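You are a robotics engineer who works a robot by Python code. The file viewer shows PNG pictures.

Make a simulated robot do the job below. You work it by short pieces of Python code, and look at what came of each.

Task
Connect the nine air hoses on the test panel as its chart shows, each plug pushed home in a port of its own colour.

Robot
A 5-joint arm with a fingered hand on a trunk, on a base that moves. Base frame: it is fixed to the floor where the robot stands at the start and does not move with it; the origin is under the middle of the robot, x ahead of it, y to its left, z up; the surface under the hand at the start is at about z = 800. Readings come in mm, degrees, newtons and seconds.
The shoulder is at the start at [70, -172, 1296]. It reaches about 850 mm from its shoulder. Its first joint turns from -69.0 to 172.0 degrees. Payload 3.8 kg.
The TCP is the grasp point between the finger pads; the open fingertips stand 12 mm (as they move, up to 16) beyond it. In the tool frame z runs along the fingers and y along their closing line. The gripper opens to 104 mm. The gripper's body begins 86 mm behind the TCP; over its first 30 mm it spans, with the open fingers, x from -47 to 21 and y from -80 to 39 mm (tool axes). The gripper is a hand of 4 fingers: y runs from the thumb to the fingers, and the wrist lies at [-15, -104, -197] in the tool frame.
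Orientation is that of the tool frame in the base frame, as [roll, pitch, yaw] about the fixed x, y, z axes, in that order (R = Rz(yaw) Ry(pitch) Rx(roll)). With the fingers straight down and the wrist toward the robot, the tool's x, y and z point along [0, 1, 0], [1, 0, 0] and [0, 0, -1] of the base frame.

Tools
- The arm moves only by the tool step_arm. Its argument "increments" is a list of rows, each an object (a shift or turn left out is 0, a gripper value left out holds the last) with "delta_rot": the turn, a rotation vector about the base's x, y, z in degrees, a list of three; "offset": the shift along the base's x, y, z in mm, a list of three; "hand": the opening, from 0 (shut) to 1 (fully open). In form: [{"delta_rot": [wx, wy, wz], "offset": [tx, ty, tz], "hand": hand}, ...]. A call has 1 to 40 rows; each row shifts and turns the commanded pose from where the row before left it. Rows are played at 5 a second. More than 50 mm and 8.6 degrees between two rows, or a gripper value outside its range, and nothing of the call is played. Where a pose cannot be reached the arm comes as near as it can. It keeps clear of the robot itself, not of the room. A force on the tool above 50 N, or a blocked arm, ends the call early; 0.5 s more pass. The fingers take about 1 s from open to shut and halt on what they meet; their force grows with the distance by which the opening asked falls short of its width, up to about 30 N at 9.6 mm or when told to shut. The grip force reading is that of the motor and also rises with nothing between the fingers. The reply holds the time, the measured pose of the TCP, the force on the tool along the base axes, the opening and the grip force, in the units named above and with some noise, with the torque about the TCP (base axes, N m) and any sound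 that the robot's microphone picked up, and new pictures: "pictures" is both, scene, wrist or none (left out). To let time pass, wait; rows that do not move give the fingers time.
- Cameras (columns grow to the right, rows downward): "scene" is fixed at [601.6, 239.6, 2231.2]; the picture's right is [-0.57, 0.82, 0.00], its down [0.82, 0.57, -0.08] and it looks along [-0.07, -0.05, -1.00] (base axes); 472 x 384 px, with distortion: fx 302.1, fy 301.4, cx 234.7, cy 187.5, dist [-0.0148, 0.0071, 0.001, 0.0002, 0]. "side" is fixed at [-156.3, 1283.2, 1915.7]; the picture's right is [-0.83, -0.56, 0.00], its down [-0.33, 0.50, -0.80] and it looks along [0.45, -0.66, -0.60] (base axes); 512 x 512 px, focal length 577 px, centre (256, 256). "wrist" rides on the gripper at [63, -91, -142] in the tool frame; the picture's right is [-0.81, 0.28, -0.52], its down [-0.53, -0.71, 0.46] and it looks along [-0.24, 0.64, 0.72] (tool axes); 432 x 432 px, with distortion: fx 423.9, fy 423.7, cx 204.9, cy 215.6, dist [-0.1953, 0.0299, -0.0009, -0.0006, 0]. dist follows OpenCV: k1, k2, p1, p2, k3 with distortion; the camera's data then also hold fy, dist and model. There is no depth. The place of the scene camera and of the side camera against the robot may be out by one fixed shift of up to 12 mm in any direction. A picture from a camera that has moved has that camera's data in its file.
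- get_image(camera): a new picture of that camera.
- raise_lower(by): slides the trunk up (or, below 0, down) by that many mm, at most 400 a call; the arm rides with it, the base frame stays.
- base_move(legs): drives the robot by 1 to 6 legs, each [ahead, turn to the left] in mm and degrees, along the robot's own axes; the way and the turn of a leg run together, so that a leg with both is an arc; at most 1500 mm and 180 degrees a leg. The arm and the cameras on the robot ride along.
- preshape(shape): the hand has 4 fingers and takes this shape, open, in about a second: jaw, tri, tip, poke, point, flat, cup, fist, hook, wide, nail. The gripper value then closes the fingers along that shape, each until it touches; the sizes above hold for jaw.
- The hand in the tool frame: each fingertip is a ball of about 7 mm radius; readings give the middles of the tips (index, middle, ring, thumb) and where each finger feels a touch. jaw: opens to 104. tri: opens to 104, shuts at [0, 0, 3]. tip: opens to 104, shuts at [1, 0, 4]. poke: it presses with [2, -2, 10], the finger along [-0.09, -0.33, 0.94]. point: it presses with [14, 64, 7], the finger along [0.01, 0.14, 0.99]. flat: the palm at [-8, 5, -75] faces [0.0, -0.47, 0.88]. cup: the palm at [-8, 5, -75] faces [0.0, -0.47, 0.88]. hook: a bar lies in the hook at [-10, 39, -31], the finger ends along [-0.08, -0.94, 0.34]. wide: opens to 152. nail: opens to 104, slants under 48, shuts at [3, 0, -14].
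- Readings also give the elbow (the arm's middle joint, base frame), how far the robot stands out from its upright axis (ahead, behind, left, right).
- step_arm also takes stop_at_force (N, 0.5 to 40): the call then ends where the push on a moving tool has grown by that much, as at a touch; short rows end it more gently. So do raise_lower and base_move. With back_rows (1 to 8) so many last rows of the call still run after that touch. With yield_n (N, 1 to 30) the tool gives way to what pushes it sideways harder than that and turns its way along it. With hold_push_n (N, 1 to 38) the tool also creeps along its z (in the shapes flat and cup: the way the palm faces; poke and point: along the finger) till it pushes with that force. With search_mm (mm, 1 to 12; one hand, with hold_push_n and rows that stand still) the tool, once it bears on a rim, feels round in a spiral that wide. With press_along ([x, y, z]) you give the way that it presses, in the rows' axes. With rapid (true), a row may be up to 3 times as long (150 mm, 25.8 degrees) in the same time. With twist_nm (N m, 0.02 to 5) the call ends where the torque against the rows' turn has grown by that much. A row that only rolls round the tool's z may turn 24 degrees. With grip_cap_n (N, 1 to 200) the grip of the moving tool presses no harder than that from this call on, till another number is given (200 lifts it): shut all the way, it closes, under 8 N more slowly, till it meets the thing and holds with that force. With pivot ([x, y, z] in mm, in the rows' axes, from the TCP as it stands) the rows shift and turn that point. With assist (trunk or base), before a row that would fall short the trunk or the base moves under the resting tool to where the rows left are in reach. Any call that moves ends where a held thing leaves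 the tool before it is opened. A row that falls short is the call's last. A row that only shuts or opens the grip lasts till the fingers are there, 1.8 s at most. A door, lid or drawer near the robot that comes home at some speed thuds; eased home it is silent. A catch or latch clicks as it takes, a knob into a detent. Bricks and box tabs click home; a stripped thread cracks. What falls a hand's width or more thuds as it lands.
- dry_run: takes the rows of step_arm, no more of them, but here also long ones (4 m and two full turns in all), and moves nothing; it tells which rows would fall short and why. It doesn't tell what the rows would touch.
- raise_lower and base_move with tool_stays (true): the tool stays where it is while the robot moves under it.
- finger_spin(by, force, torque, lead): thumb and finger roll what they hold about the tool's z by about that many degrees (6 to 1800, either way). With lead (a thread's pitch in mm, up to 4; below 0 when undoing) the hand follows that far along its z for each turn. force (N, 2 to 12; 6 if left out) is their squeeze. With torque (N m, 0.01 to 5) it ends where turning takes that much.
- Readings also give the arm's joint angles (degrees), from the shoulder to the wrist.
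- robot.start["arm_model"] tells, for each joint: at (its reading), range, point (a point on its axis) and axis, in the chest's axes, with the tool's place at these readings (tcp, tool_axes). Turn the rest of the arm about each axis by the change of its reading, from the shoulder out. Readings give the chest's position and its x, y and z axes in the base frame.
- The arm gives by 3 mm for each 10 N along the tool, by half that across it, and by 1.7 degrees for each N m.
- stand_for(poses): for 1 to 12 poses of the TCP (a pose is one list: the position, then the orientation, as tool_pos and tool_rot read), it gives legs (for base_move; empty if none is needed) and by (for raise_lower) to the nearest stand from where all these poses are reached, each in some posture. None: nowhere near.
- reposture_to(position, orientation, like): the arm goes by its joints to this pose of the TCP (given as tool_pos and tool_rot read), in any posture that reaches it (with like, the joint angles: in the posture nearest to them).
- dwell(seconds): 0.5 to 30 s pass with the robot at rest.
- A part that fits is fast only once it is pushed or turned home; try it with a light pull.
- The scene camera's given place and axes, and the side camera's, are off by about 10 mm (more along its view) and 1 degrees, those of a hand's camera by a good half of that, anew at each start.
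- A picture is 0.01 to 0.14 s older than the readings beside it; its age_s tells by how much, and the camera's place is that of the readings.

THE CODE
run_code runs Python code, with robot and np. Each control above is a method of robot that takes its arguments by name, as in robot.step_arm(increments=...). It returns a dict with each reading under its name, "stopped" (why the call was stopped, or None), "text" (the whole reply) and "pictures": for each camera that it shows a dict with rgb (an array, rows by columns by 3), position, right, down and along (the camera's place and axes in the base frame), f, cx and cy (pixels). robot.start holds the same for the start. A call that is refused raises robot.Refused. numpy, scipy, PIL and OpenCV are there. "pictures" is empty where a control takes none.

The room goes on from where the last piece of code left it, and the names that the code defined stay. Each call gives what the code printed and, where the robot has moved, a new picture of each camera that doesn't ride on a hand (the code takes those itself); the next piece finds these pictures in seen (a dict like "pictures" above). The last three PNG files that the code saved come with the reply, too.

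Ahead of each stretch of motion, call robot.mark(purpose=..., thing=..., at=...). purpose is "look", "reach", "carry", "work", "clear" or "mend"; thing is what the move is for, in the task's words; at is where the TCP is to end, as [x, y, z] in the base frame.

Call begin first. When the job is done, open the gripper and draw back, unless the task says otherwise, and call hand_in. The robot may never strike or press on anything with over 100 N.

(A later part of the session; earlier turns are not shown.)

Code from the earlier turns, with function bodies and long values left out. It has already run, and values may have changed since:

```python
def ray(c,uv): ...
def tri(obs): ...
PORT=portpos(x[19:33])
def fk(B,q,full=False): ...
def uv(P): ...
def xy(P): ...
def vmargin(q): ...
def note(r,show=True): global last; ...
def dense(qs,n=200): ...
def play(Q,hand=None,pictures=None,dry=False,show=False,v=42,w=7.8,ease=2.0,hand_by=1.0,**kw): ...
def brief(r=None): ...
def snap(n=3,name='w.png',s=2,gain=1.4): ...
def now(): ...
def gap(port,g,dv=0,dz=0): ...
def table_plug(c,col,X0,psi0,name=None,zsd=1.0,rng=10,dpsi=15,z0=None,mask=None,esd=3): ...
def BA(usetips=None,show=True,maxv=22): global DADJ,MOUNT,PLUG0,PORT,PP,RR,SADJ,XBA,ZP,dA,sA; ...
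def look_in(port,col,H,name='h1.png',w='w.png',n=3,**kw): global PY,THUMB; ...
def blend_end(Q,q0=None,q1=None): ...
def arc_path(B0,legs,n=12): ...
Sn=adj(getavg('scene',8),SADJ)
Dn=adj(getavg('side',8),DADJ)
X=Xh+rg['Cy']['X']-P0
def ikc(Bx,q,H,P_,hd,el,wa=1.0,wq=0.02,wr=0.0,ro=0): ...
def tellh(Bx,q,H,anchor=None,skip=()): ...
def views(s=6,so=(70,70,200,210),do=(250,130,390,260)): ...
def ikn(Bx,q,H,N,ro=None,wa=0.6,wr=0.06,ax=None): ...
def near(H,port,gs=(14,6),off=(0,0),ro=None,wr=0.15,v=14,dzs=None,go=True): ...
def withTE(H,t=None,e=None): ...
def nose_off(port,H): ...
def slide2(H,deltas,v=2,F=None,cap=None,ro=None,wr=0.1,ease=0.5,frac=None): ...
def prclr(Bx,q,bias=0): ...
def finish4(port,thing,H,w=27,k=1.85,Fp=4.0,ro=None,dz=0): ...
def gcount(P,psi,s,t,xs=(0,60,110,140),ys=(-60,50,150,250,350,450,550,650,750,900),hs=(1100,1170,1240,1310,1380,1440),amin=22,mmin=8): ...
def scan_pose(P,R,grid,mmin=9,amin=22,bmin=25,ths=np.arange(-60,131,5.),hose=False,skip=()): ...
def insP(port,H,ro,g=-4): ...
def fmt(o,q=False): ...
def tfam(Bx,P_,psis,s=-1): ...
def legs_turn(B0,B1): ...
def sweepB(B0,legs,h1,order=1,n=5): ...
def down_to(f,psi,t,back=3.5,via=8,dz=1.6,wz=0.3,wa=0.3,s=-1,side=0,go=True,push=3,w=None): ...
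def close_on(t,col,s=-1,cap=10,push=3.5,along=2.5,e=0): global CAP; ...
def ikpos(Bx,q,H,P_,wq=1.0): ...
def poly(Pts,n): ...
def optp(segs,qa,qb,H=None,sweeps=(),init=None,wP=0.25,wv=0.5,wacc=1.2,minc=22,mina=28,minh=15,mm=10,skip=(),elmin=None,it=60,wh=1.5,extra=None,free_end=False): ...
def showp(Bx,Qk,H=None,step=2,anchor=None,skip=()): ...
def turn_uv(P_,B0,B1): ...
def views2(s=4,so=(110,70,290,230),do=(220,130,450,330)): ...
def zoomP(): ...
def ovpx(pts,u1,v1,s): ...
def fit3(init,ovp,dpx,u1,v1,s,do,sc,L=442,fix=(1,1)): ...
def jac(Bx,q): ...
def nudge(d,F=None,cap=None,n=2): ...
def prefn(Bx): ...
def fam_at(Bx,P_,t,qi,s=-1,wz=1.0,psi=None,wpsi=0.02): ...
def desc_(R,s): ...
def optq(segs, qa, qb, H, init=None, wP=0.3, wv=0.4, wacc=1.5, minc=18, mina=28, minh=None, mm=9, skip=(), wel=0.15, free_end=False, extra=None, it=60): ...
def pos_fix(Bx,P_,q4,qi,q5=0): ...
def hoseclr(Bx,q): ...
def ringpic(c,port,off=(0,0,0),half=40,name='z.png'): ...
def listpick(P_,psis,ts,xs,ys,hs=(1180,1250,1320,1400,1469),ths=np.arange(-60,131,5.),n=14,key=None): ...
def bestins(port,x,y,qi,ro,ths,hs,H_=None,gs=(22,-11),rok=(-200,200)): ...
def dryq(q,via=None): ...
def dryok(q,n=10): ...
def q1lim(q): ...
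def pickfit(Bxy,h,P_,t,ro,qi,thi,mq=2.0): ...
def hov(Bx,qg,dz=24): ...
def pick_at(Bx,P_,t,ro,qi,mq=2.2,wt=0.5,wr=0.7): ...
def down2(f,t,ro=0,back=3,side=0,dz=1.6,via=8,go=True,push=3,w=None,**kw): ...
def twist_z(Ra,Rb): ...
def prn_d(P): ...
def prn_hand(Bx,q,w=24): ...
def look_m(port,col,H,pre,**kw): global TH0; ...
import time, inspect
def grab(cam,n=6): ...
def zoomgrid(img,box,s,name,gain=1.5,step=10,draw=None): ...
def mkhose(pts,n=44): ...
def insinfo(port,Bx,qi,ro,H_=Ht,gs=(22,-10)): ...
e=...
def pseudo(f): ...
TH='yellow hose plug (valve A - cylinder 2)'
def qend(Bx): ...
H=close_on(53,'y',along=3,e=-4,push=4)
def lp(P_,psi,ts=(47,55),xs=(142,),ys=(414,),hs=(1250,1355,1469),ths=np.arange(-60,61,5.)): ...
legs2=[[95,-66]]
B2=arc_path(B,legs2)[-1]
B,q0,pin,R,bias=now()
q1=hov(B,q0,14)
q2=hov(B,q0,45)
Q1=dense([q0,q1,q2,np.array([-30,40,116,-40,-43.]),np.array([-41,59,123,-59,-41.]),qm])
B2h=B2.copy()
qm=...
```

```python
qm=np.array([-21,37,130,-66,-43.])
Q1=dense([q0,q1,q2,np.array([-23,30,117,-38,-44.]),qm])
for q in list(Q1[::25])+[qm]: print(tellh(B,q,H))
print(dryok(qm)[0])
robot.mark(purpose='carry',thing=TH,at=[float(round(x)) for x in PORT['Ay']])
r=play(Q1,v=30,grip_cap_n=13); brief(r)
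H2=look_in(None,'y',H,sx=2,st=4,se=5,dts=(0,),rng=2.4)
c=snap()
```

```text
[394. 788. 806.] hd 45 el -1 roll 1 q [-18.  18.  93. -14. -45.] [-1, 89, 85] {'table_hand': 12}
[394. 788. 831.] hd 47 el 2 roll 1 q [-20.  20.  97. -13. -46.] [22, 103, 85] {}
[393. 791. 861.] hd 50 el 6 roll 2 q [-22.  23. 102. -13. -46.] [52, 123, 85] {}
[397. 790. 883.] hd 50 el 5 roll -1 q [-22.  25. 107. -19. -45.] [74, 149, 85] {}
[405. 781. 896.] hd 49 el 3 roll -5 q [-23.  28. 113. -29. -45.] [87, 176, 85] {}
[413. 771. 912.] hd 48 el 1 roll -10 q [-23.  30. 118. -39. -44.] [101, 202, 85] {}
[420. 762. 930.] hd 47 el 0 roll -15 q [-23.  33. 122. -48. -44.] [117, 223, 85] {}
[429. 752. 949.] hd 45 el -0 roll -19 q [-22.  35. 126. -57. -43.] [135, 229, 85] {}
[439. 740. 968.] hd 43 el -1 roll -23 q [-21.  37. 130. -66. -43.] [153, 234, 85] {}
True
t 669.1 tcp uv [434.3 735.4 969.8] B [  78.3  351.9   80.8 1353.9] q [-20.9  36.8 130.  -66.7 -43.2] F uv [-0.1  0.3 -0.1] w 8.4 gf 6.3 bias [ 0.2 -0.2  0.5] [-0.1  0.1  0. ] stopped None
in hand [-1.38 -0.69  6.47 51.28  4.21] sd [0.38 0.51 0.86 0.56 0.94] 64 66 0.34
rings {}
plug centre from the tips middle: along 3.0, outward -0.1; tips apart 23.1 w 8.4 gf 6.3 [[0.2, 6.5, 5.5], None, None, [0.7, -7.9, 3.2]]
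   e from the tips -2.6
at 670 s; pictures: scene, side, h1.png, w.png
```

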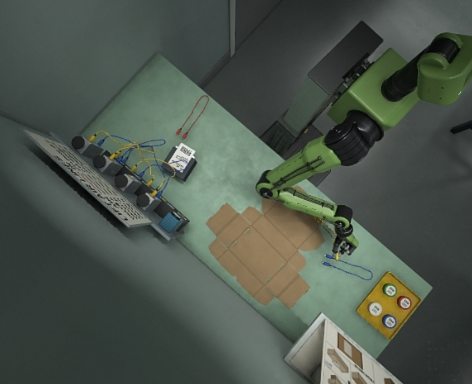

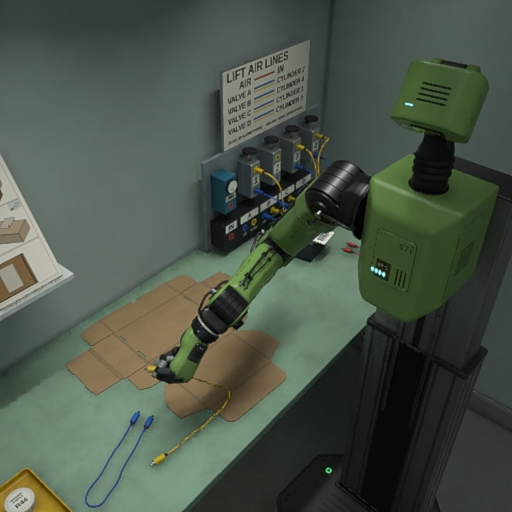

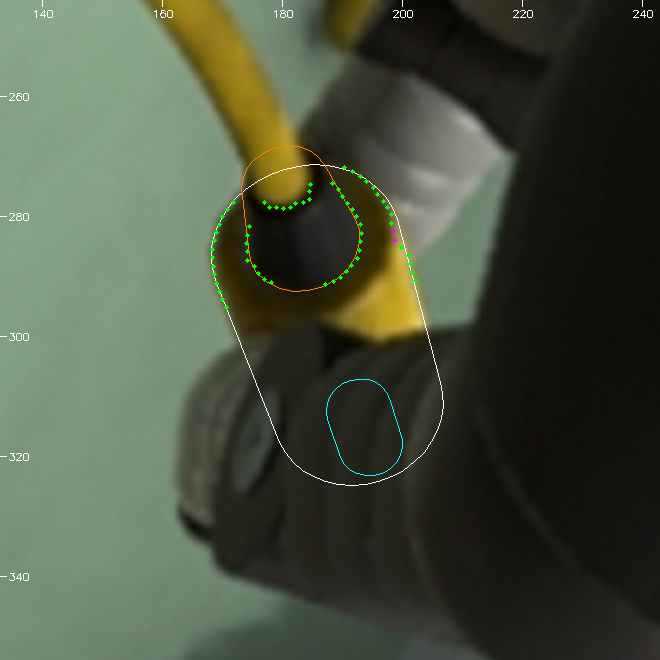

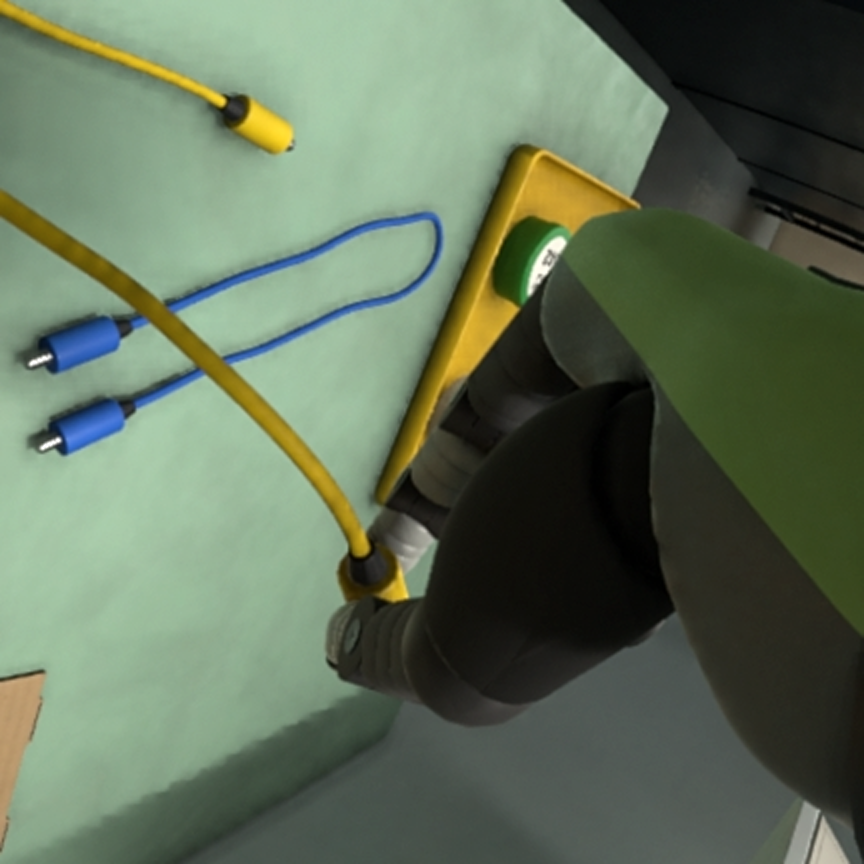

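```python
fb1=table_plug(c,'b',xy(np.array([482,780,ZP])),-77,'z.png',esd=3,rng=10,dpsi=15)
fb2=table_plug(c,'b',xy(np.array([447,768,ZP])),-77,'h1.png',esd=3,rng=10,dpsi=15)
r=note(robot.raise_lower(by=115)); 
B,q0,pin,R,bias=now(); print(B,tellh(B,q0,H2))
c=snap()
views(s=5,do=(100,330,280,500),so=(270,170,400,300))
```

```text
on bench [482.29 781.21 806.74] [-76.12   1.38] sd [0.64 0.77 0.98 1.72 2.24] 83 83 0.16
on bench [448.81 768.34 806.76] [-74.74   0.52] sd [0.5  0.73 0.98 1.97 2.43] 82 82 0.22
time_s: 672.2
tool_pos: [505.3, 689.6, 1083.4]
tool_rot: [-141.9, 49.1, -118.7]
ft_force: [-0.5, 0.7, 0.5]
ft_torque: [-0.01, -0.01, 0.03]
gripper_width: 8.1
grasp_force: 5.5
shape: tip
fingertips: [[0.9, 10.2, 5.1], [-8.1, -2.8, -58.8], [-24.5, -5.1, -64.8], [0.7, -13.4, 2.9]]
touch: [[-0.2, 5.4, 4.9], -, -, [1.2, -7.6, 3.1]]
joint angles: [-20.9, 36.9, 0.0, 130.0, 0.0, -66.7, -43.1]
elbow: [447.2, 293.7, 1204.7]
trunk travel left (down, up): [-922.0, 18.0]
robot x, y, heading: [78.1, 351.7, 80.4]
stands out: [431.0, 272.0, 309.0, 450.0]
chest position: [78.9, 352.6, 1468.1]
chest axes: [[0.1601, 0.9871, -0.0001], [-0.9871, 0.1601, 0.0003], [0.0003, 0.0, 1.0]]
[  78.9   352.6    80.79 1468.1 ] [ 441.  739. 1082.] hd 42 el 2 roll -24 q [-21.  37. 130. -67. -43.] [237, 323, 85] {}
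at 676 s; pictures: scene, side, w.png, sd.png, sc.png
```

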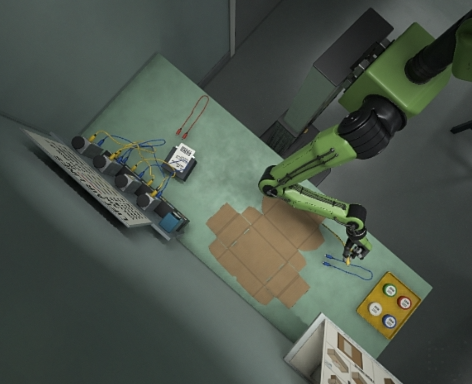

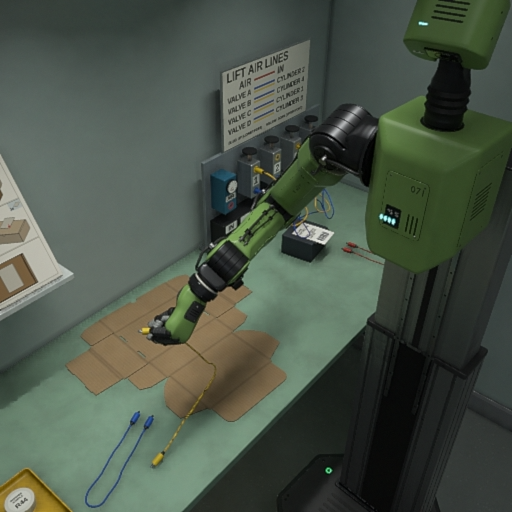

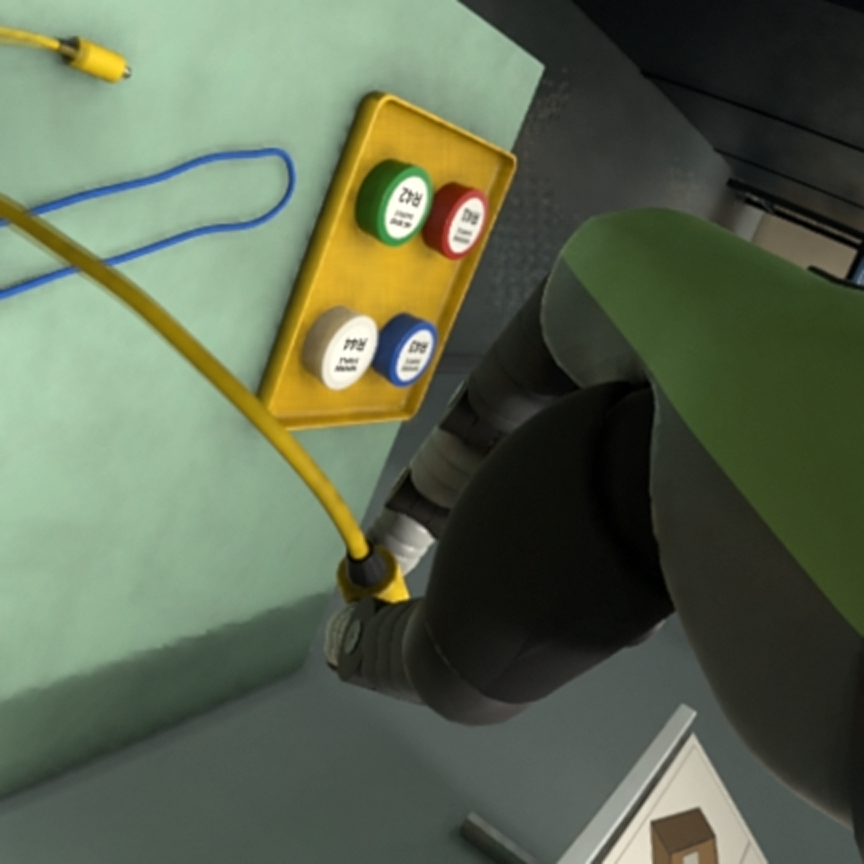

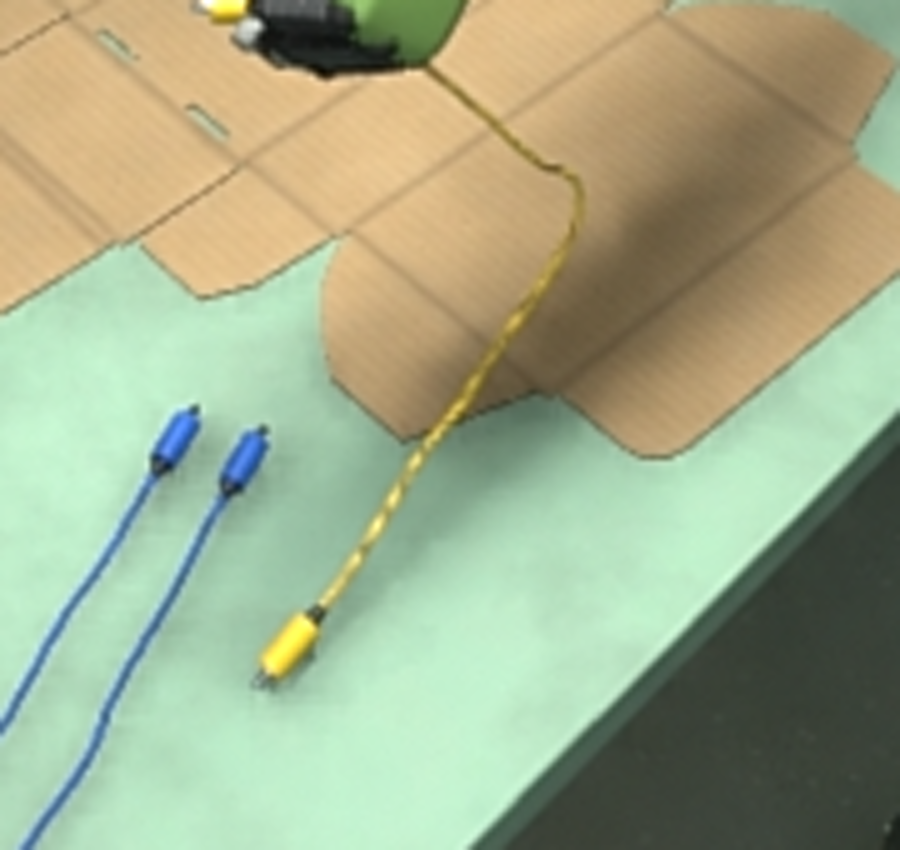

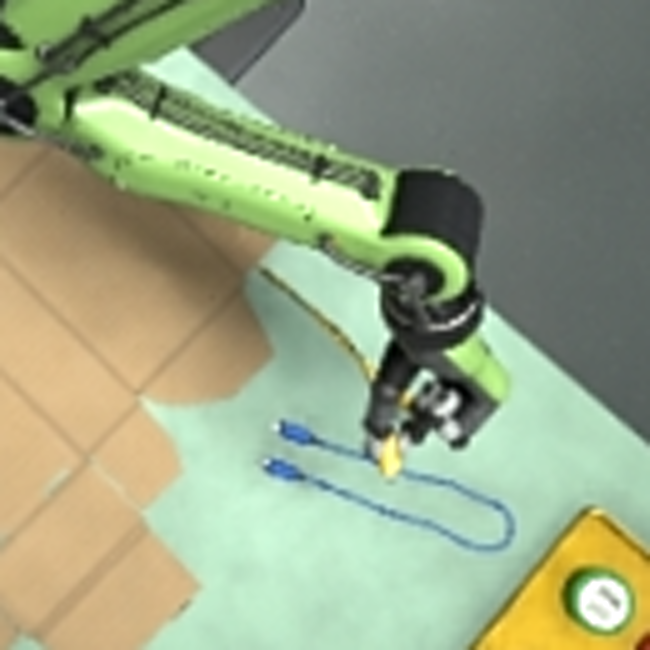

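```python
legs2=[[95,-70]]
B2=arc_path(B,legs2)[-1]; print(B2)
for Bx in arc_path(B,legs2,6): print(tellh(Bx,q0,H2))
r=note(robot.base_move(legs=legs2),False); brief(r)
H2=look_in(None,'y',H2,sx=2,st=4,se=5,dts=(0,),rng=2.4)
c=snap()
views(s=5,do=(140,190,320,380),so=(160,130,330,290))
```

```text
[ 141.1   416.54   10.79 1468.1 ]
[ 441.  739. 1082.] hd 42 el 2 roll -24 q [-21.  37. 130. -67. -43.] [237, 323, 85] {}
[ 485.  697. 1082.] hd 35 el 2 roll -24 q [-21.  37. 130. -67. -43.] [207, 312, 85] {}
[ 524.  650. 1082.] hd 28 el 2 roll -24 q [-21.  37. 130. -67. -43.] [202, 309, 85] {}
[ 558.  599. 1082.] hd 21 el 2 roll -24 q [-21.  37. 130. -67. -43.] [222, 313, 85] {}
[ 584.  544. 1082.] hd 14 el 2 roll -24 q [-21.  37. 130. -67. -43.] [229, 324, 85] {}
[ 604.  486. 1082.] hd 7 el 2 roll -24 q [-21.  37. 130. -67. -43.] [209, 335, 85] {}
[ 616.  426. 1082.] hd 0 el 2 roll -24 q [-21.  37. 130. -67. -43.] [197, 333, 85] {}
[ 621.  365. 1082.] hd -7 el 2 roll -24 q [-21.  37. 130. -67. -43.] [192, 323, 85] {}
[ 619.  304. 1082.] hd -14 el 2 roll -24 q [-21.  37. 130. -67. -43.] [160, 306, 85] {}
[ 609.  244. 1082.] hd -21 el 2 roll -24 q [-21.  37. 130. -67. -43.] [123, 296, 85] {}
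[ 592.  185. 1082.] hd -28 el 2 roll -24 q [-21.  37. 130. -67. -43.] [118, 295, 85] {}
t 679.3 tcp uv [ 589.1  191.1 1084.8] B [ 140.9  417.    10.9 1468.6] q [-20.9  37.1 130.1 -66.7 -42.9] F uv [0.3 0.6 0.6] w 7.3 gf 6.2 bias [ 0.  -0.6 -0.6] [-0.1 -0.   0. ] stopped None
in hand [-2.18 -1.12  7.23 46.01  3.05] sd [0.38 0.5  0.84 0.62 0.96] 61 61 0.24
rings {'IN': ([0.3, 1.2], 12.09, 48), 'AIR': ([0.6, 0.9], 11.76, 48), 'Ab': ([0.2, 1.0], 12.24, 46), 'Ay': ([0.2, 0.9], 12.41, 41)}
plug centre from the tips middle: along 4.8, outward 0.4; tips apart 23.1 w 7.3 gf 6.2 [[-0.3, 6.3, 4.0], None, None, [-0.5, -9.0, 3.6]]
   e from the tips -1.8
at 681 s; pictures: scene, side, w.png, sd.png, sc.png
```

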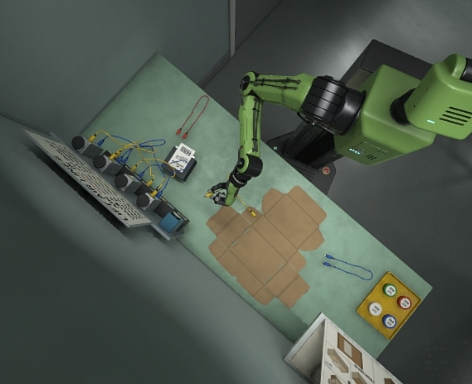

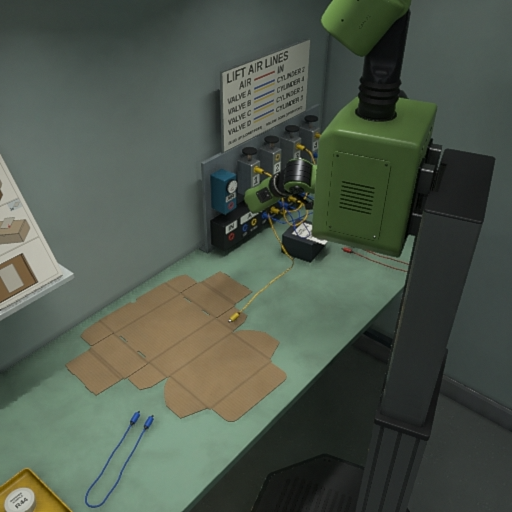

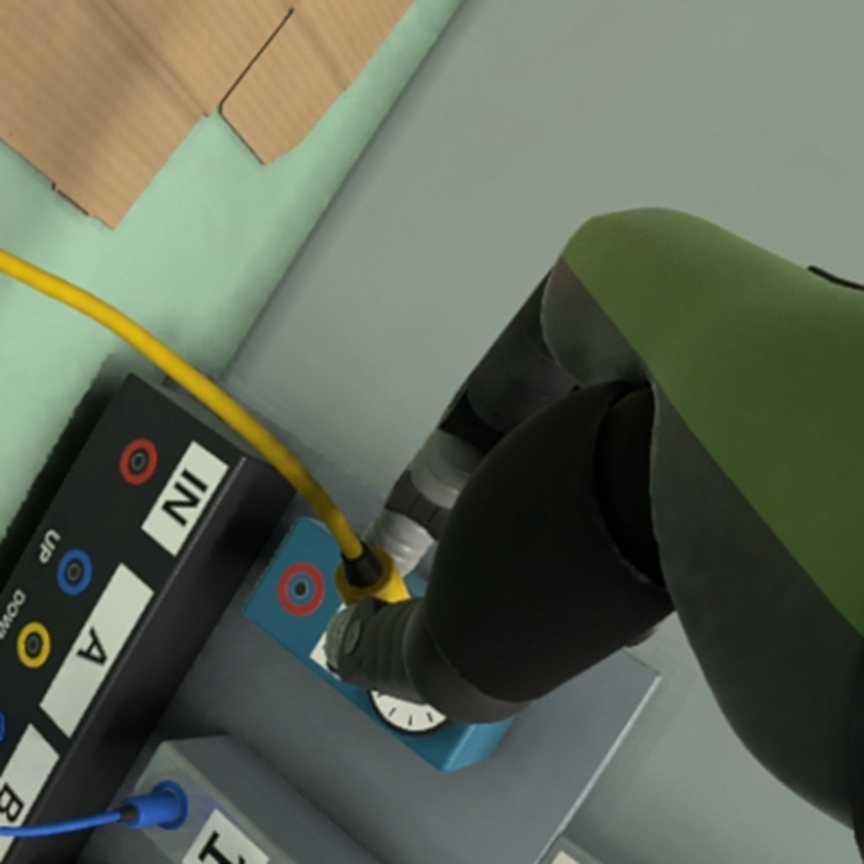

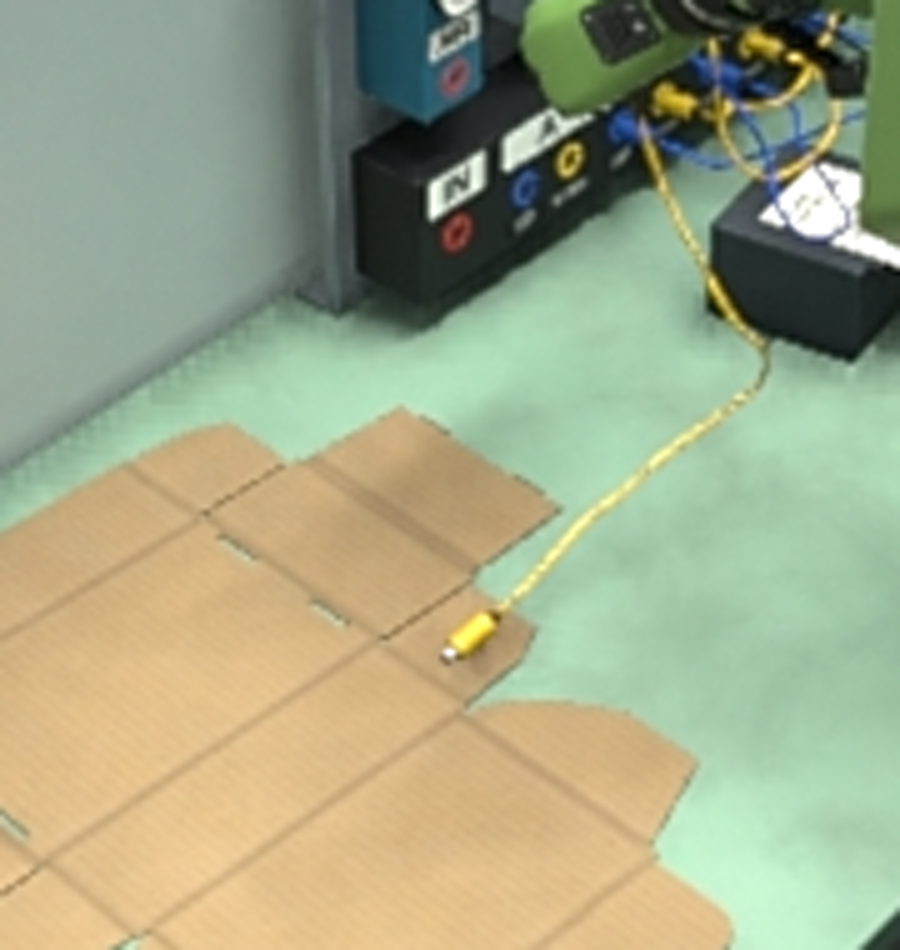

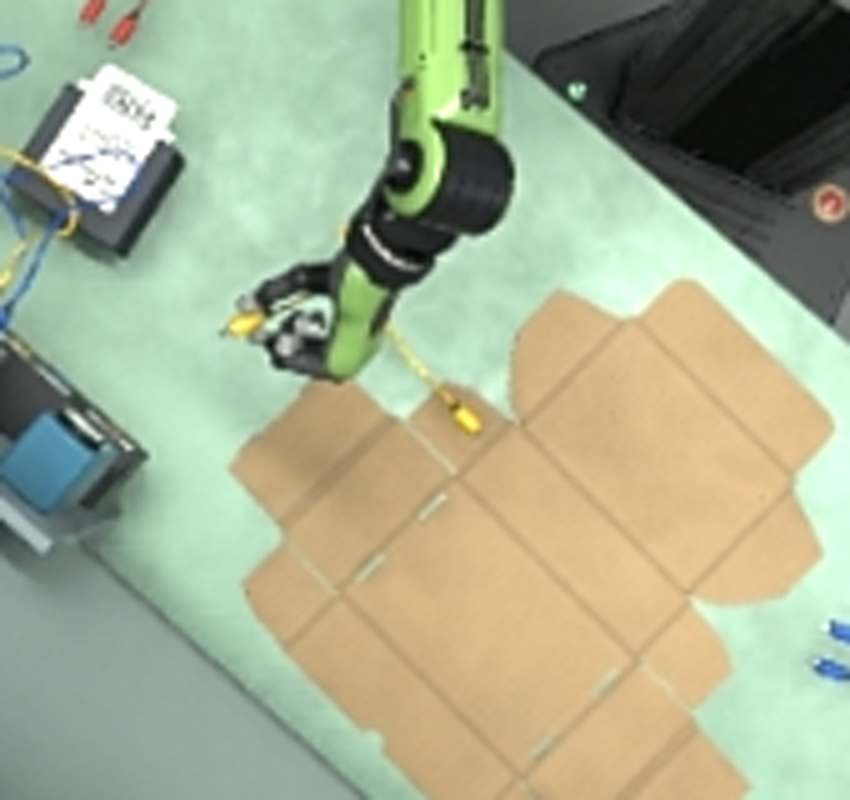

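```python
B,q0,pin,R,bias=now()
for P_ in ((600,110,1180),(620,120,1180),(600,80,1180),(630,130,1170)):
    for qi in ([-50,90,130,-90,-45.],[-20,55,130,-85,-55.]):
        q=ikc(B,np.array(qi),H2,np.array(P_,float),-5,0,wa=0.15,wq=0.1)
        print(P_,tellh(B,q,H2),'m %.0f'%vmargin(q[None])[0])
for h in (1354,1400,1469):
    insinfo('Ay',np.array([141,417,10.9,h]),[-9,38,75,-39,-98],-70,H_=H2,gs=(22,-10,))
```

```text
(600, 110, 1180) [ 601.  109. 1179.] hd -6 el 14 roll -57 q [-24.  60. 137. -82. -58.] [145, 322, 85] {} m 7
(600, 110, 1180) [ 600.  110. 1180.] hd -6 el 12 roll -60 q [-22.  56. 137. -85. -65.] [146, 321, 85] {} m 7
(620, 120, 1180) [ 620.  120. 1180.] hd 7 el 12 roll -59 q [-40.  87. 135. -66. -36.] [132, 320, 85] {} m 9
(620, 120, 1180) [ 620.  120. 1180.] hd -5 el 15 roll -56 q [-19.  54. 135. -81. -65.] [130, 311, 85] {} m 9
(600, 80, 1180) [ 600.   80. 1180.] hd 5 el 8 roll -70 q [-44.  88. 135. -76. -40.] [144, 321, 85] {} m 9
(600, 80, 1180) [ 600.   80. 1180.] hd -6 el 10 roll -67 q [-24.  60. 134. -87. -65.] [144, 309, 85] {} m 10
(630, 130, 1170) [ 630.  130. 1170.] hd 7 el 13 roll -53 q [-39.  86. 133. -59. -34.] [119, 310, 85] {} m 11
(630, 130, 1170) [ 630.  130. 1170.] hd -7 el 15 roll -52 q [-17.  50. 133. -78. -66.] [116, 301, 85] {} m 11
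   Ay [ 141.  417.   11. 1354.] [699.  28. 870.] hd 0 el 0 roll -71 q [  -4.   36.   83.  -51. -100.] [22, 122, 35] {} m 59 {} {'face': 40.6}
   Ay [ 141.  417.   11. 1354.] [731.  28. 870.] hd -0 el 0 roll -71 q [   3.   34.   76.  -50. -104.] [-10, 93, 24] {'manifold_hand': 14} m 57 {} {'face': 8.6}
   Ay [ 141.  417.   11. 1400.] [699.  28. 870.] hd 0 el 0 roll -68 q [  -1.   33.   73.  -42. -101.] [22, 122, 32] {} m 56 {} {'face': 40.6}
   Ay [ 141.  417.   11. 1400.] [731.  28. 870.] hd -0 el 0 roll -69 q [   6.   31.   65.  -40. -105.] [-10, 93, 23] {'manifold_hand': 14} m 54 {} {'face': 8.6}
   Ay [ 141.  417.   11. 1469.] [699.  28. 870.] hd -0 el -0 roll -65 q [   6.   28.   52.  -27. -104.] [22, 122, 28] {} m 50 {} {'face': 40.6}
   Ay [ 141.  417.   11. 1469.] [731.  28. 870.] hd -0 el -0 roll -65 q [  14.   27.   40.  -23. -109.] [-10, 92, 22] {'manifold_hand': 14} m 38 {} {'face': 8.6}
at 681 s; pictures: none, as the robot has not moved
```

```python
qa=np.array([-23,58,133,-85,-63.])
print(tellh(B,qa,H2))
r=play(dense([q0,(q0+qa)/2+np.array([0,0,1,1,1]),qa]),v=16,grip_cap_n=14); brief(r)
iS=grab('scene',1); iD=grab('side',1)
c=snap(n=1)
zoomgrid(iS,(150,130,290,260),6,'sc.png'); zoomgrid(iD,(190,150,340,350),5,'sd.png',gain=1.8)
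```

```text
[ 601.   83. 1168.] hd -9 el 11 roll -63 q [-23.  58. 133. -85. -63.] [140, 304, 85] {}
t 683.6 tcp uv [ 594.   90. 1167.] B [ 141.1  417.    11.  1468.6] q [-23.1  58.  133.1 -84.9 -62.8] F uv [-0.7  0.5 -0.1] w 9.7 gf 6.7 bias [-0.9  1.3  0.6] [-0.  -0.1  0.1] stopped None
at 685 s; pictures: scene, side, w.png, sc.png, sd.png
```

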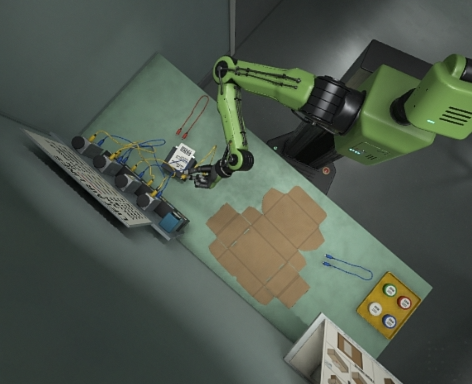

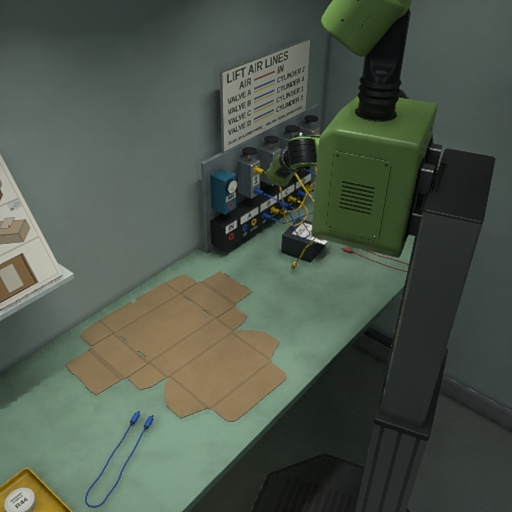

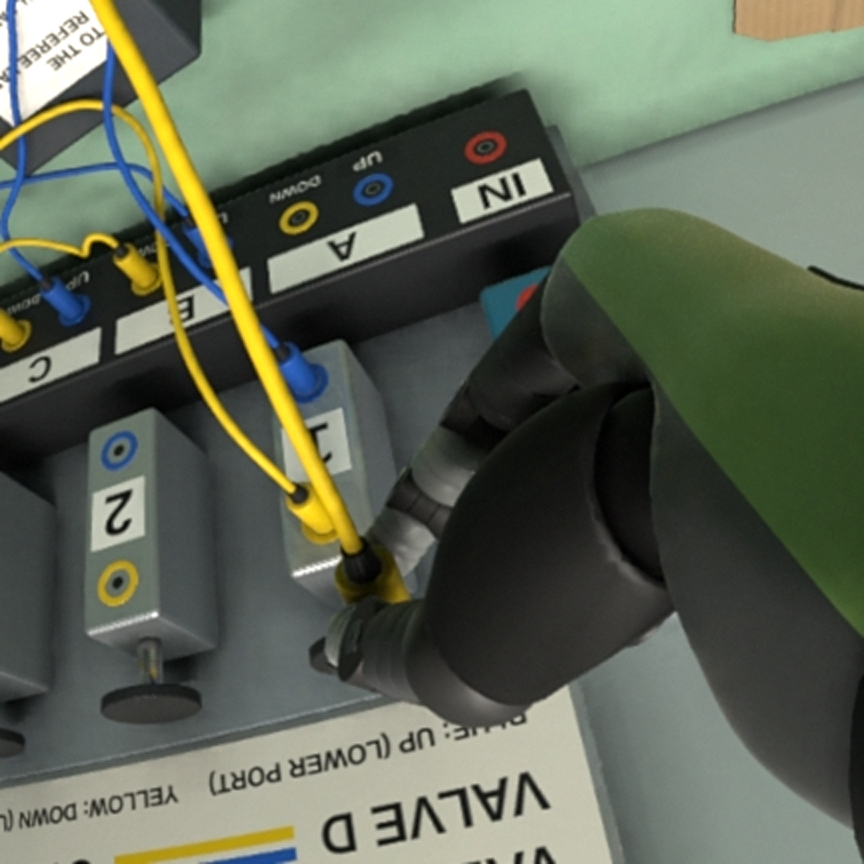

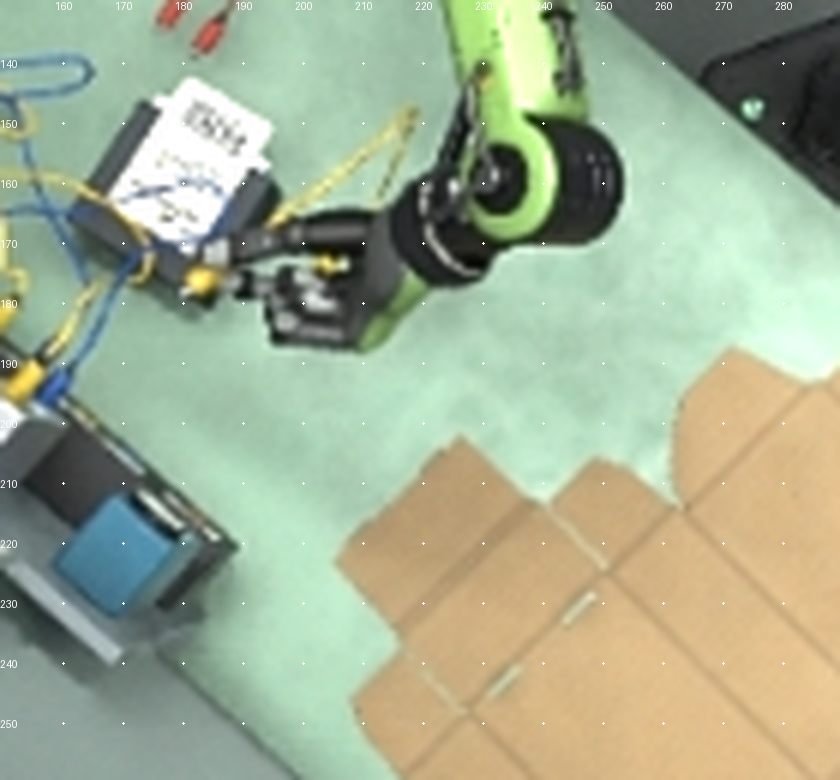

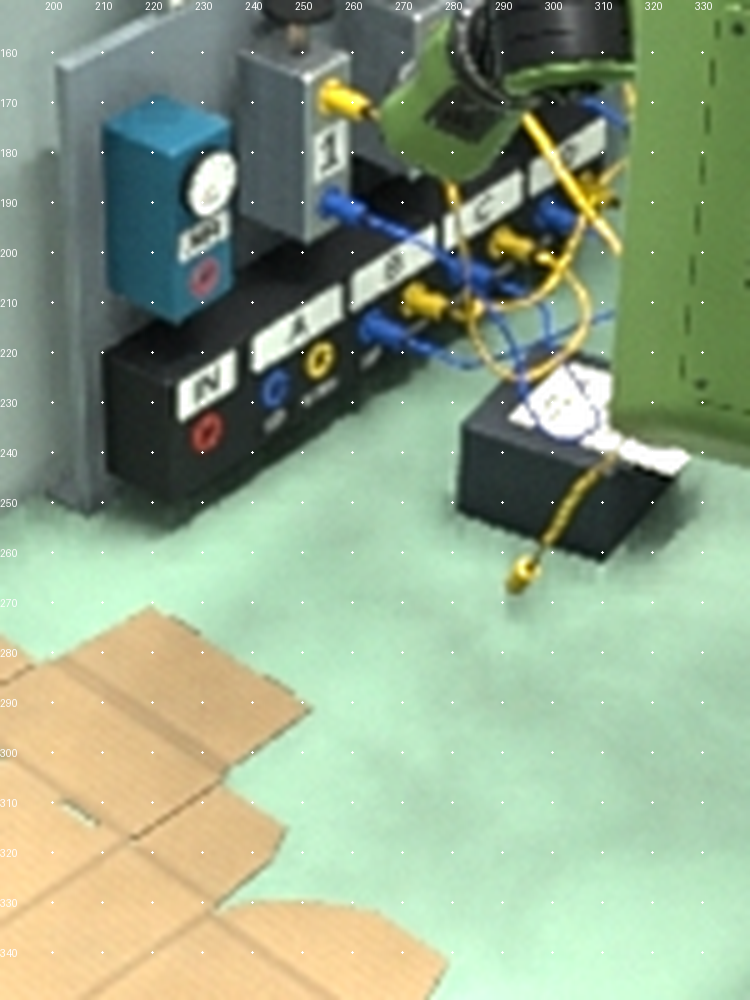

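```python
X,e=tri([(Sn,204,173.5),(Dn,293.5,264.5)]); print(uv(X),e)
def onz(cam,px,py,z):
    d=ray(cam,px,py); p=np.array(cam['position']); return uv(p+d*(z-p[2])/d[2])
print([onz(Sn,218,148,z).round() for z in (980,1020,1060)])
H2=look_in(None,'y',H2,sx=2,st=5,se=5,dts=(0,),rng=2.8,n=1)
```

```text
Traceback (most recent call last):
  File "code541", line 1, in <module>
    X,e=tri([(Sn,204,173.5),(Dn,293.5,264.5)]); print(uv(X),e)
        ~~~^^^^^^^^^^^^^^^^^^^^^^^^^^^^^^^^^^^
  File "code2", line 23, in tri
    for c,uv in obs:
        ^^^^
ValueError: too many values to unpack (expected 2)
at 685 s; pictures: none, as the robot has not moved
```

```python
X,e=tri([(Sn,(204,173.5)),(Dn,(293.5,264.5))]); print(uv(X),e)
def onz(cam,px,z):
    d=ray(cam,*px) if len(inspect.signature(ray).parameters)>2 else ray(cam,px); p=np.array(cam['position']); return uv(p+d*(z-p[2])/d[2])
print([onz(Sn,(218,148),z).round() for z in (980,1020,1060)])
H2=look_in(None,'y',H2,sx=2,st=5,se=5,dts=(0,),rng=2.8,n=1)
```

```text
[538.67  76.77 819.95] [array([-0.,  0.]), array([ 0., -0.])]
[array([425.,  74., 980.]), array([ 430.,   81., 1020.]), array([ 435.,   88., 1060.])]
in hand [-2.13 -0.77  6.8  44.18  1.29] sd [0.38 0.5  0.84 0.6  0.95] 64 65 0.2
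rings {'IN': ([1.6, 1.9], 12.43, 38), 'Ab': ([1.5, 1.7], 12.5, 32), '2b': ([1.8, 1.1], 12.04, 41), '2y': ([1.8, 1.2], 12.17, 45)}
plug centre from the tips middle: along 4.4, outward 0.3; tips apart 23.1 w 9.7 gf 6.7 [[1.2, 5.9, 4.0], None, None, [0.3, -8.1, 2.7]]
   e from the tips -1.7
at 685 s; pictures: w.png, h1.png
```

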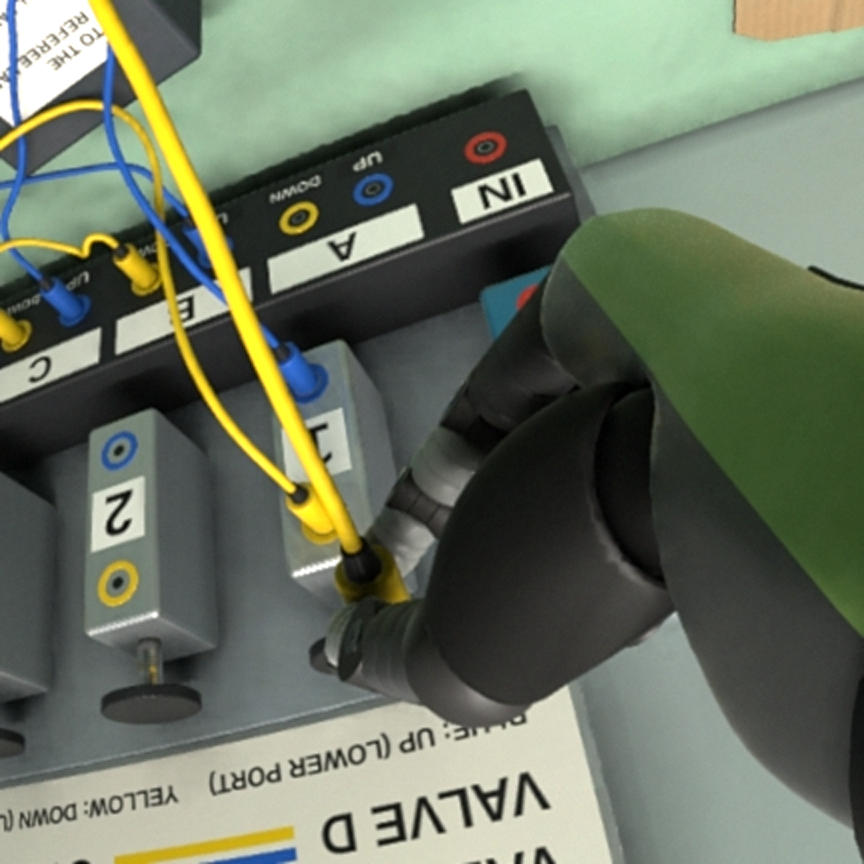

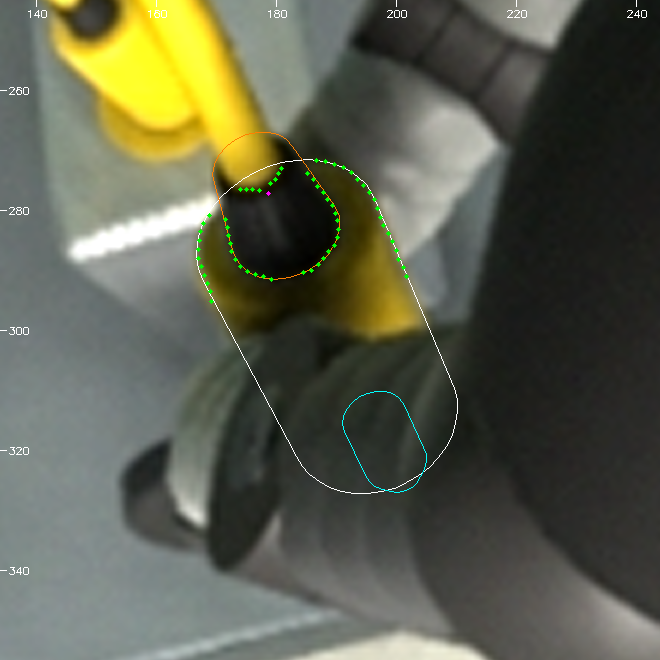

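```python
B,q0,pin,R,bias=now()
qa=ikc(B,q0,H2,np.array([645,175,1150.]),-12,10,wa=0.1,wq=0.3); print(tellh(B,qa,H2))
Bl=B.copy(); Bl[3]-=115
qb=ikn(Bl,np.array([-4,36,83,-51,-100.]),H2,gap('Ay',24),ro=-70,wr=0.01); print(tellh(Bl,qb,H2))
pa=uv(fk(Bl,qa,H2)[0]) if False else None
K=optq([(Bl,poly([(645,175,1035),(640,170,960),(645,140,900),(668,75,875),(697,28,870)],16))],qa,qb,H2,None,wP=0.15,minh=22,minc=22)
for q in K[0]: print(tellh(Bl,q,H2))
```

```text
[ 645.  175. 1150.] hd -11 el 20 roll -38 q [-14.  41. 131. -70. -63.] [97, 291, 85] {}
[697.  28. 870.] hd 0 el 0 roll -72 q [  -3.   36.   83.  -55. -101.] [24, 118, 36] {'printer_hand': 29}
cost 91
[ 645.  175. 1035.] hd -11 el 20 roll -38 q [-14.  41. 131. -70. -63.] [65, 239, 85] {}
[ 643.  173. 1016.] hd -11 el 18 roll -39 q [-14.  39. 128. -70. -66.] [66, 233, 85] {}
[642. 173. 998.] hd -11 el 16 roll -41 q [-13.  36. 126. -70. -69.] [72, 224, 85] {}
[641. 172. 980.] hd -11 el 14 roll -43 q [-13.  34. 123. -70. -71.] [81, 217, 85] {}
[640. 169. 961.] hd -10 el 12 roll -45 q [-12.  32. 121. -70. -74.] [82, 211, 85] {}
[640. 165. 944.] hd -10 el 10 roll -47 q [-12.  31. 117. -70. -77.] [84, 205, 85] {}
[640. 158. 927.] hd -9 el 8 roll -50 q [-11.  30. 114. -69. -80.] [81, 198, 85] {}
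[642. 149. 912.] hd -8 el 6 roll -52 q [-11.  30. 111. -68. -82.] [80, 191, 85] {}
[645. 138. 899.] hd -7 el 5 roll -55 q [-10.  30. 108. -67. -85.] [75, 182, 85] {}
[649. 124. 889.] hd -6 el 3 roll -58 q [ -9.  30. 104. -66. -87.] [65, 173, 85] {}
[655. 108. 882.] hd -5 el 2 roll -61 q [ -9.  31. 101. -64. -90.] [57, 163, 82] {}
[662.  91. 877.] hd -4 el 2 roll -63 q [ -8.  32.  97. -63. -92.] [49, 153, 72] {}
[670.  74. 874.] hd -3 el 1 roll -66 q [ -7.  33.  94. -61. -94.] [37, 143, 63] {}
[679.  58. 871.] hd -2 el 1 roll -68 q [ -5.  34.  90. -59. -96.] [32, 134, 55] {}
[688.  43. 870.] hd -1 el 0 roll -70 q [ -4.  35.  87. -57. -99.] [33, 126, 45] {}
[697.  28. 870.] hd 0 el 0 roll -72 q [  -3.   36.   83.  -55. -101.] [24, 118, 36] {'printer_hand': 29}
at 685 s; pictures: none, as the robot has not moved
```

```python
print([min(x[0] for x in prn_hand(Bl,q)) for q in K[0]])
r=play(dense([q0,(q0+qa)/2,qa]),v=20,grip_cap_n=14); brief(r)
r=note(robot.raise_lower(by=-115),False); brief(r)
iS=grab('scene',1); iD=grab('side',1)
zoomgrid(iS,(150,130,290,260),6,'sc0.png'); zoomgrid(iD,(190,150,340,350),5,'sd0.png',gain=1.8)
B,q0,pin,R,bias=now()
qb=ikn(B,K[0][-1],H2,gap('Ay',24),ro=-71,wr=0.01)
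r=play(dense(blend_end(K[0],q0,qb)),v=28,grip_cap_n=14); brief(r)
iS=grab('scene',2); iD=grab('side',2)
H2=look_in('Ay','y',H2,sx=2,st=5,se=5,dts=(0,),rng=2.8,n=2)
zoomgrid(iS,(150,130,290,260),6,'sc.png'); zoomgrid(iD,(190,150,340,350),5,'sd.png',gain=1.8); c=snap(n=1)
```

```text
[209, 194, 180, 167, 154, 141, 127, 113, 98, 83, 69, 57, 49, 46, 45, 39]
t 687.1 tcp uv [ 639.3  176.8 1150.9] B [ 141.2  417.    11.  1468.6] q [-14.3  41.8 130.5 -69.9 -62.7] F uv [-0.   0.1  0. ] w 9.7 gf 6.0 bias [ 0.3 -0.3  0.8] [ 0.1 -0.1  0. ] stopped None
t 689.0 tcp uv [ 637.7  177.8 1035.4] B [ 142.7  416.8   11.  1353.8] q [-14.3  41.8 130.7 -70.  -62.7] F uv [0.  0.6 0.2] w 9.7 gf 6.6 bias [-2.5  0.3 -0.8] [-0.1  0.   0.1] stopped None
t 692.3 tcp uv [689.1  29.  869. ] B [ 143.   416.4   11.  1353.7] q [  -2.8   35.7   83.2  -54.8 -100.9] F uv [-0.1  1.4  0.1] w 7.8 gf 6.2 bias [-3.1 -1.3 -0. ] [-0.1  0.  -0.1] stopped None
in hand [-1.42 -1.11  7.02 48.86  2.35] sd [0.38 0.5  0.85 0.58 0.95] 66 66 0.31
rings {}
plug centre from the tips middle: along 4.1, outward 0.6; tips apart 23.1 w 7.8 gf 6.2 [[0.3, 5.5, 3.8], None, None, [-0.5, -8.3, 3.2]]
   e from the tips -1.9
nose-port uv [-26.6  -3.9  -2.1] axis off deg [-4.2 -2.6]
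at 693 s; pictures: scene, side, sc.png, sd.png, w.png
```

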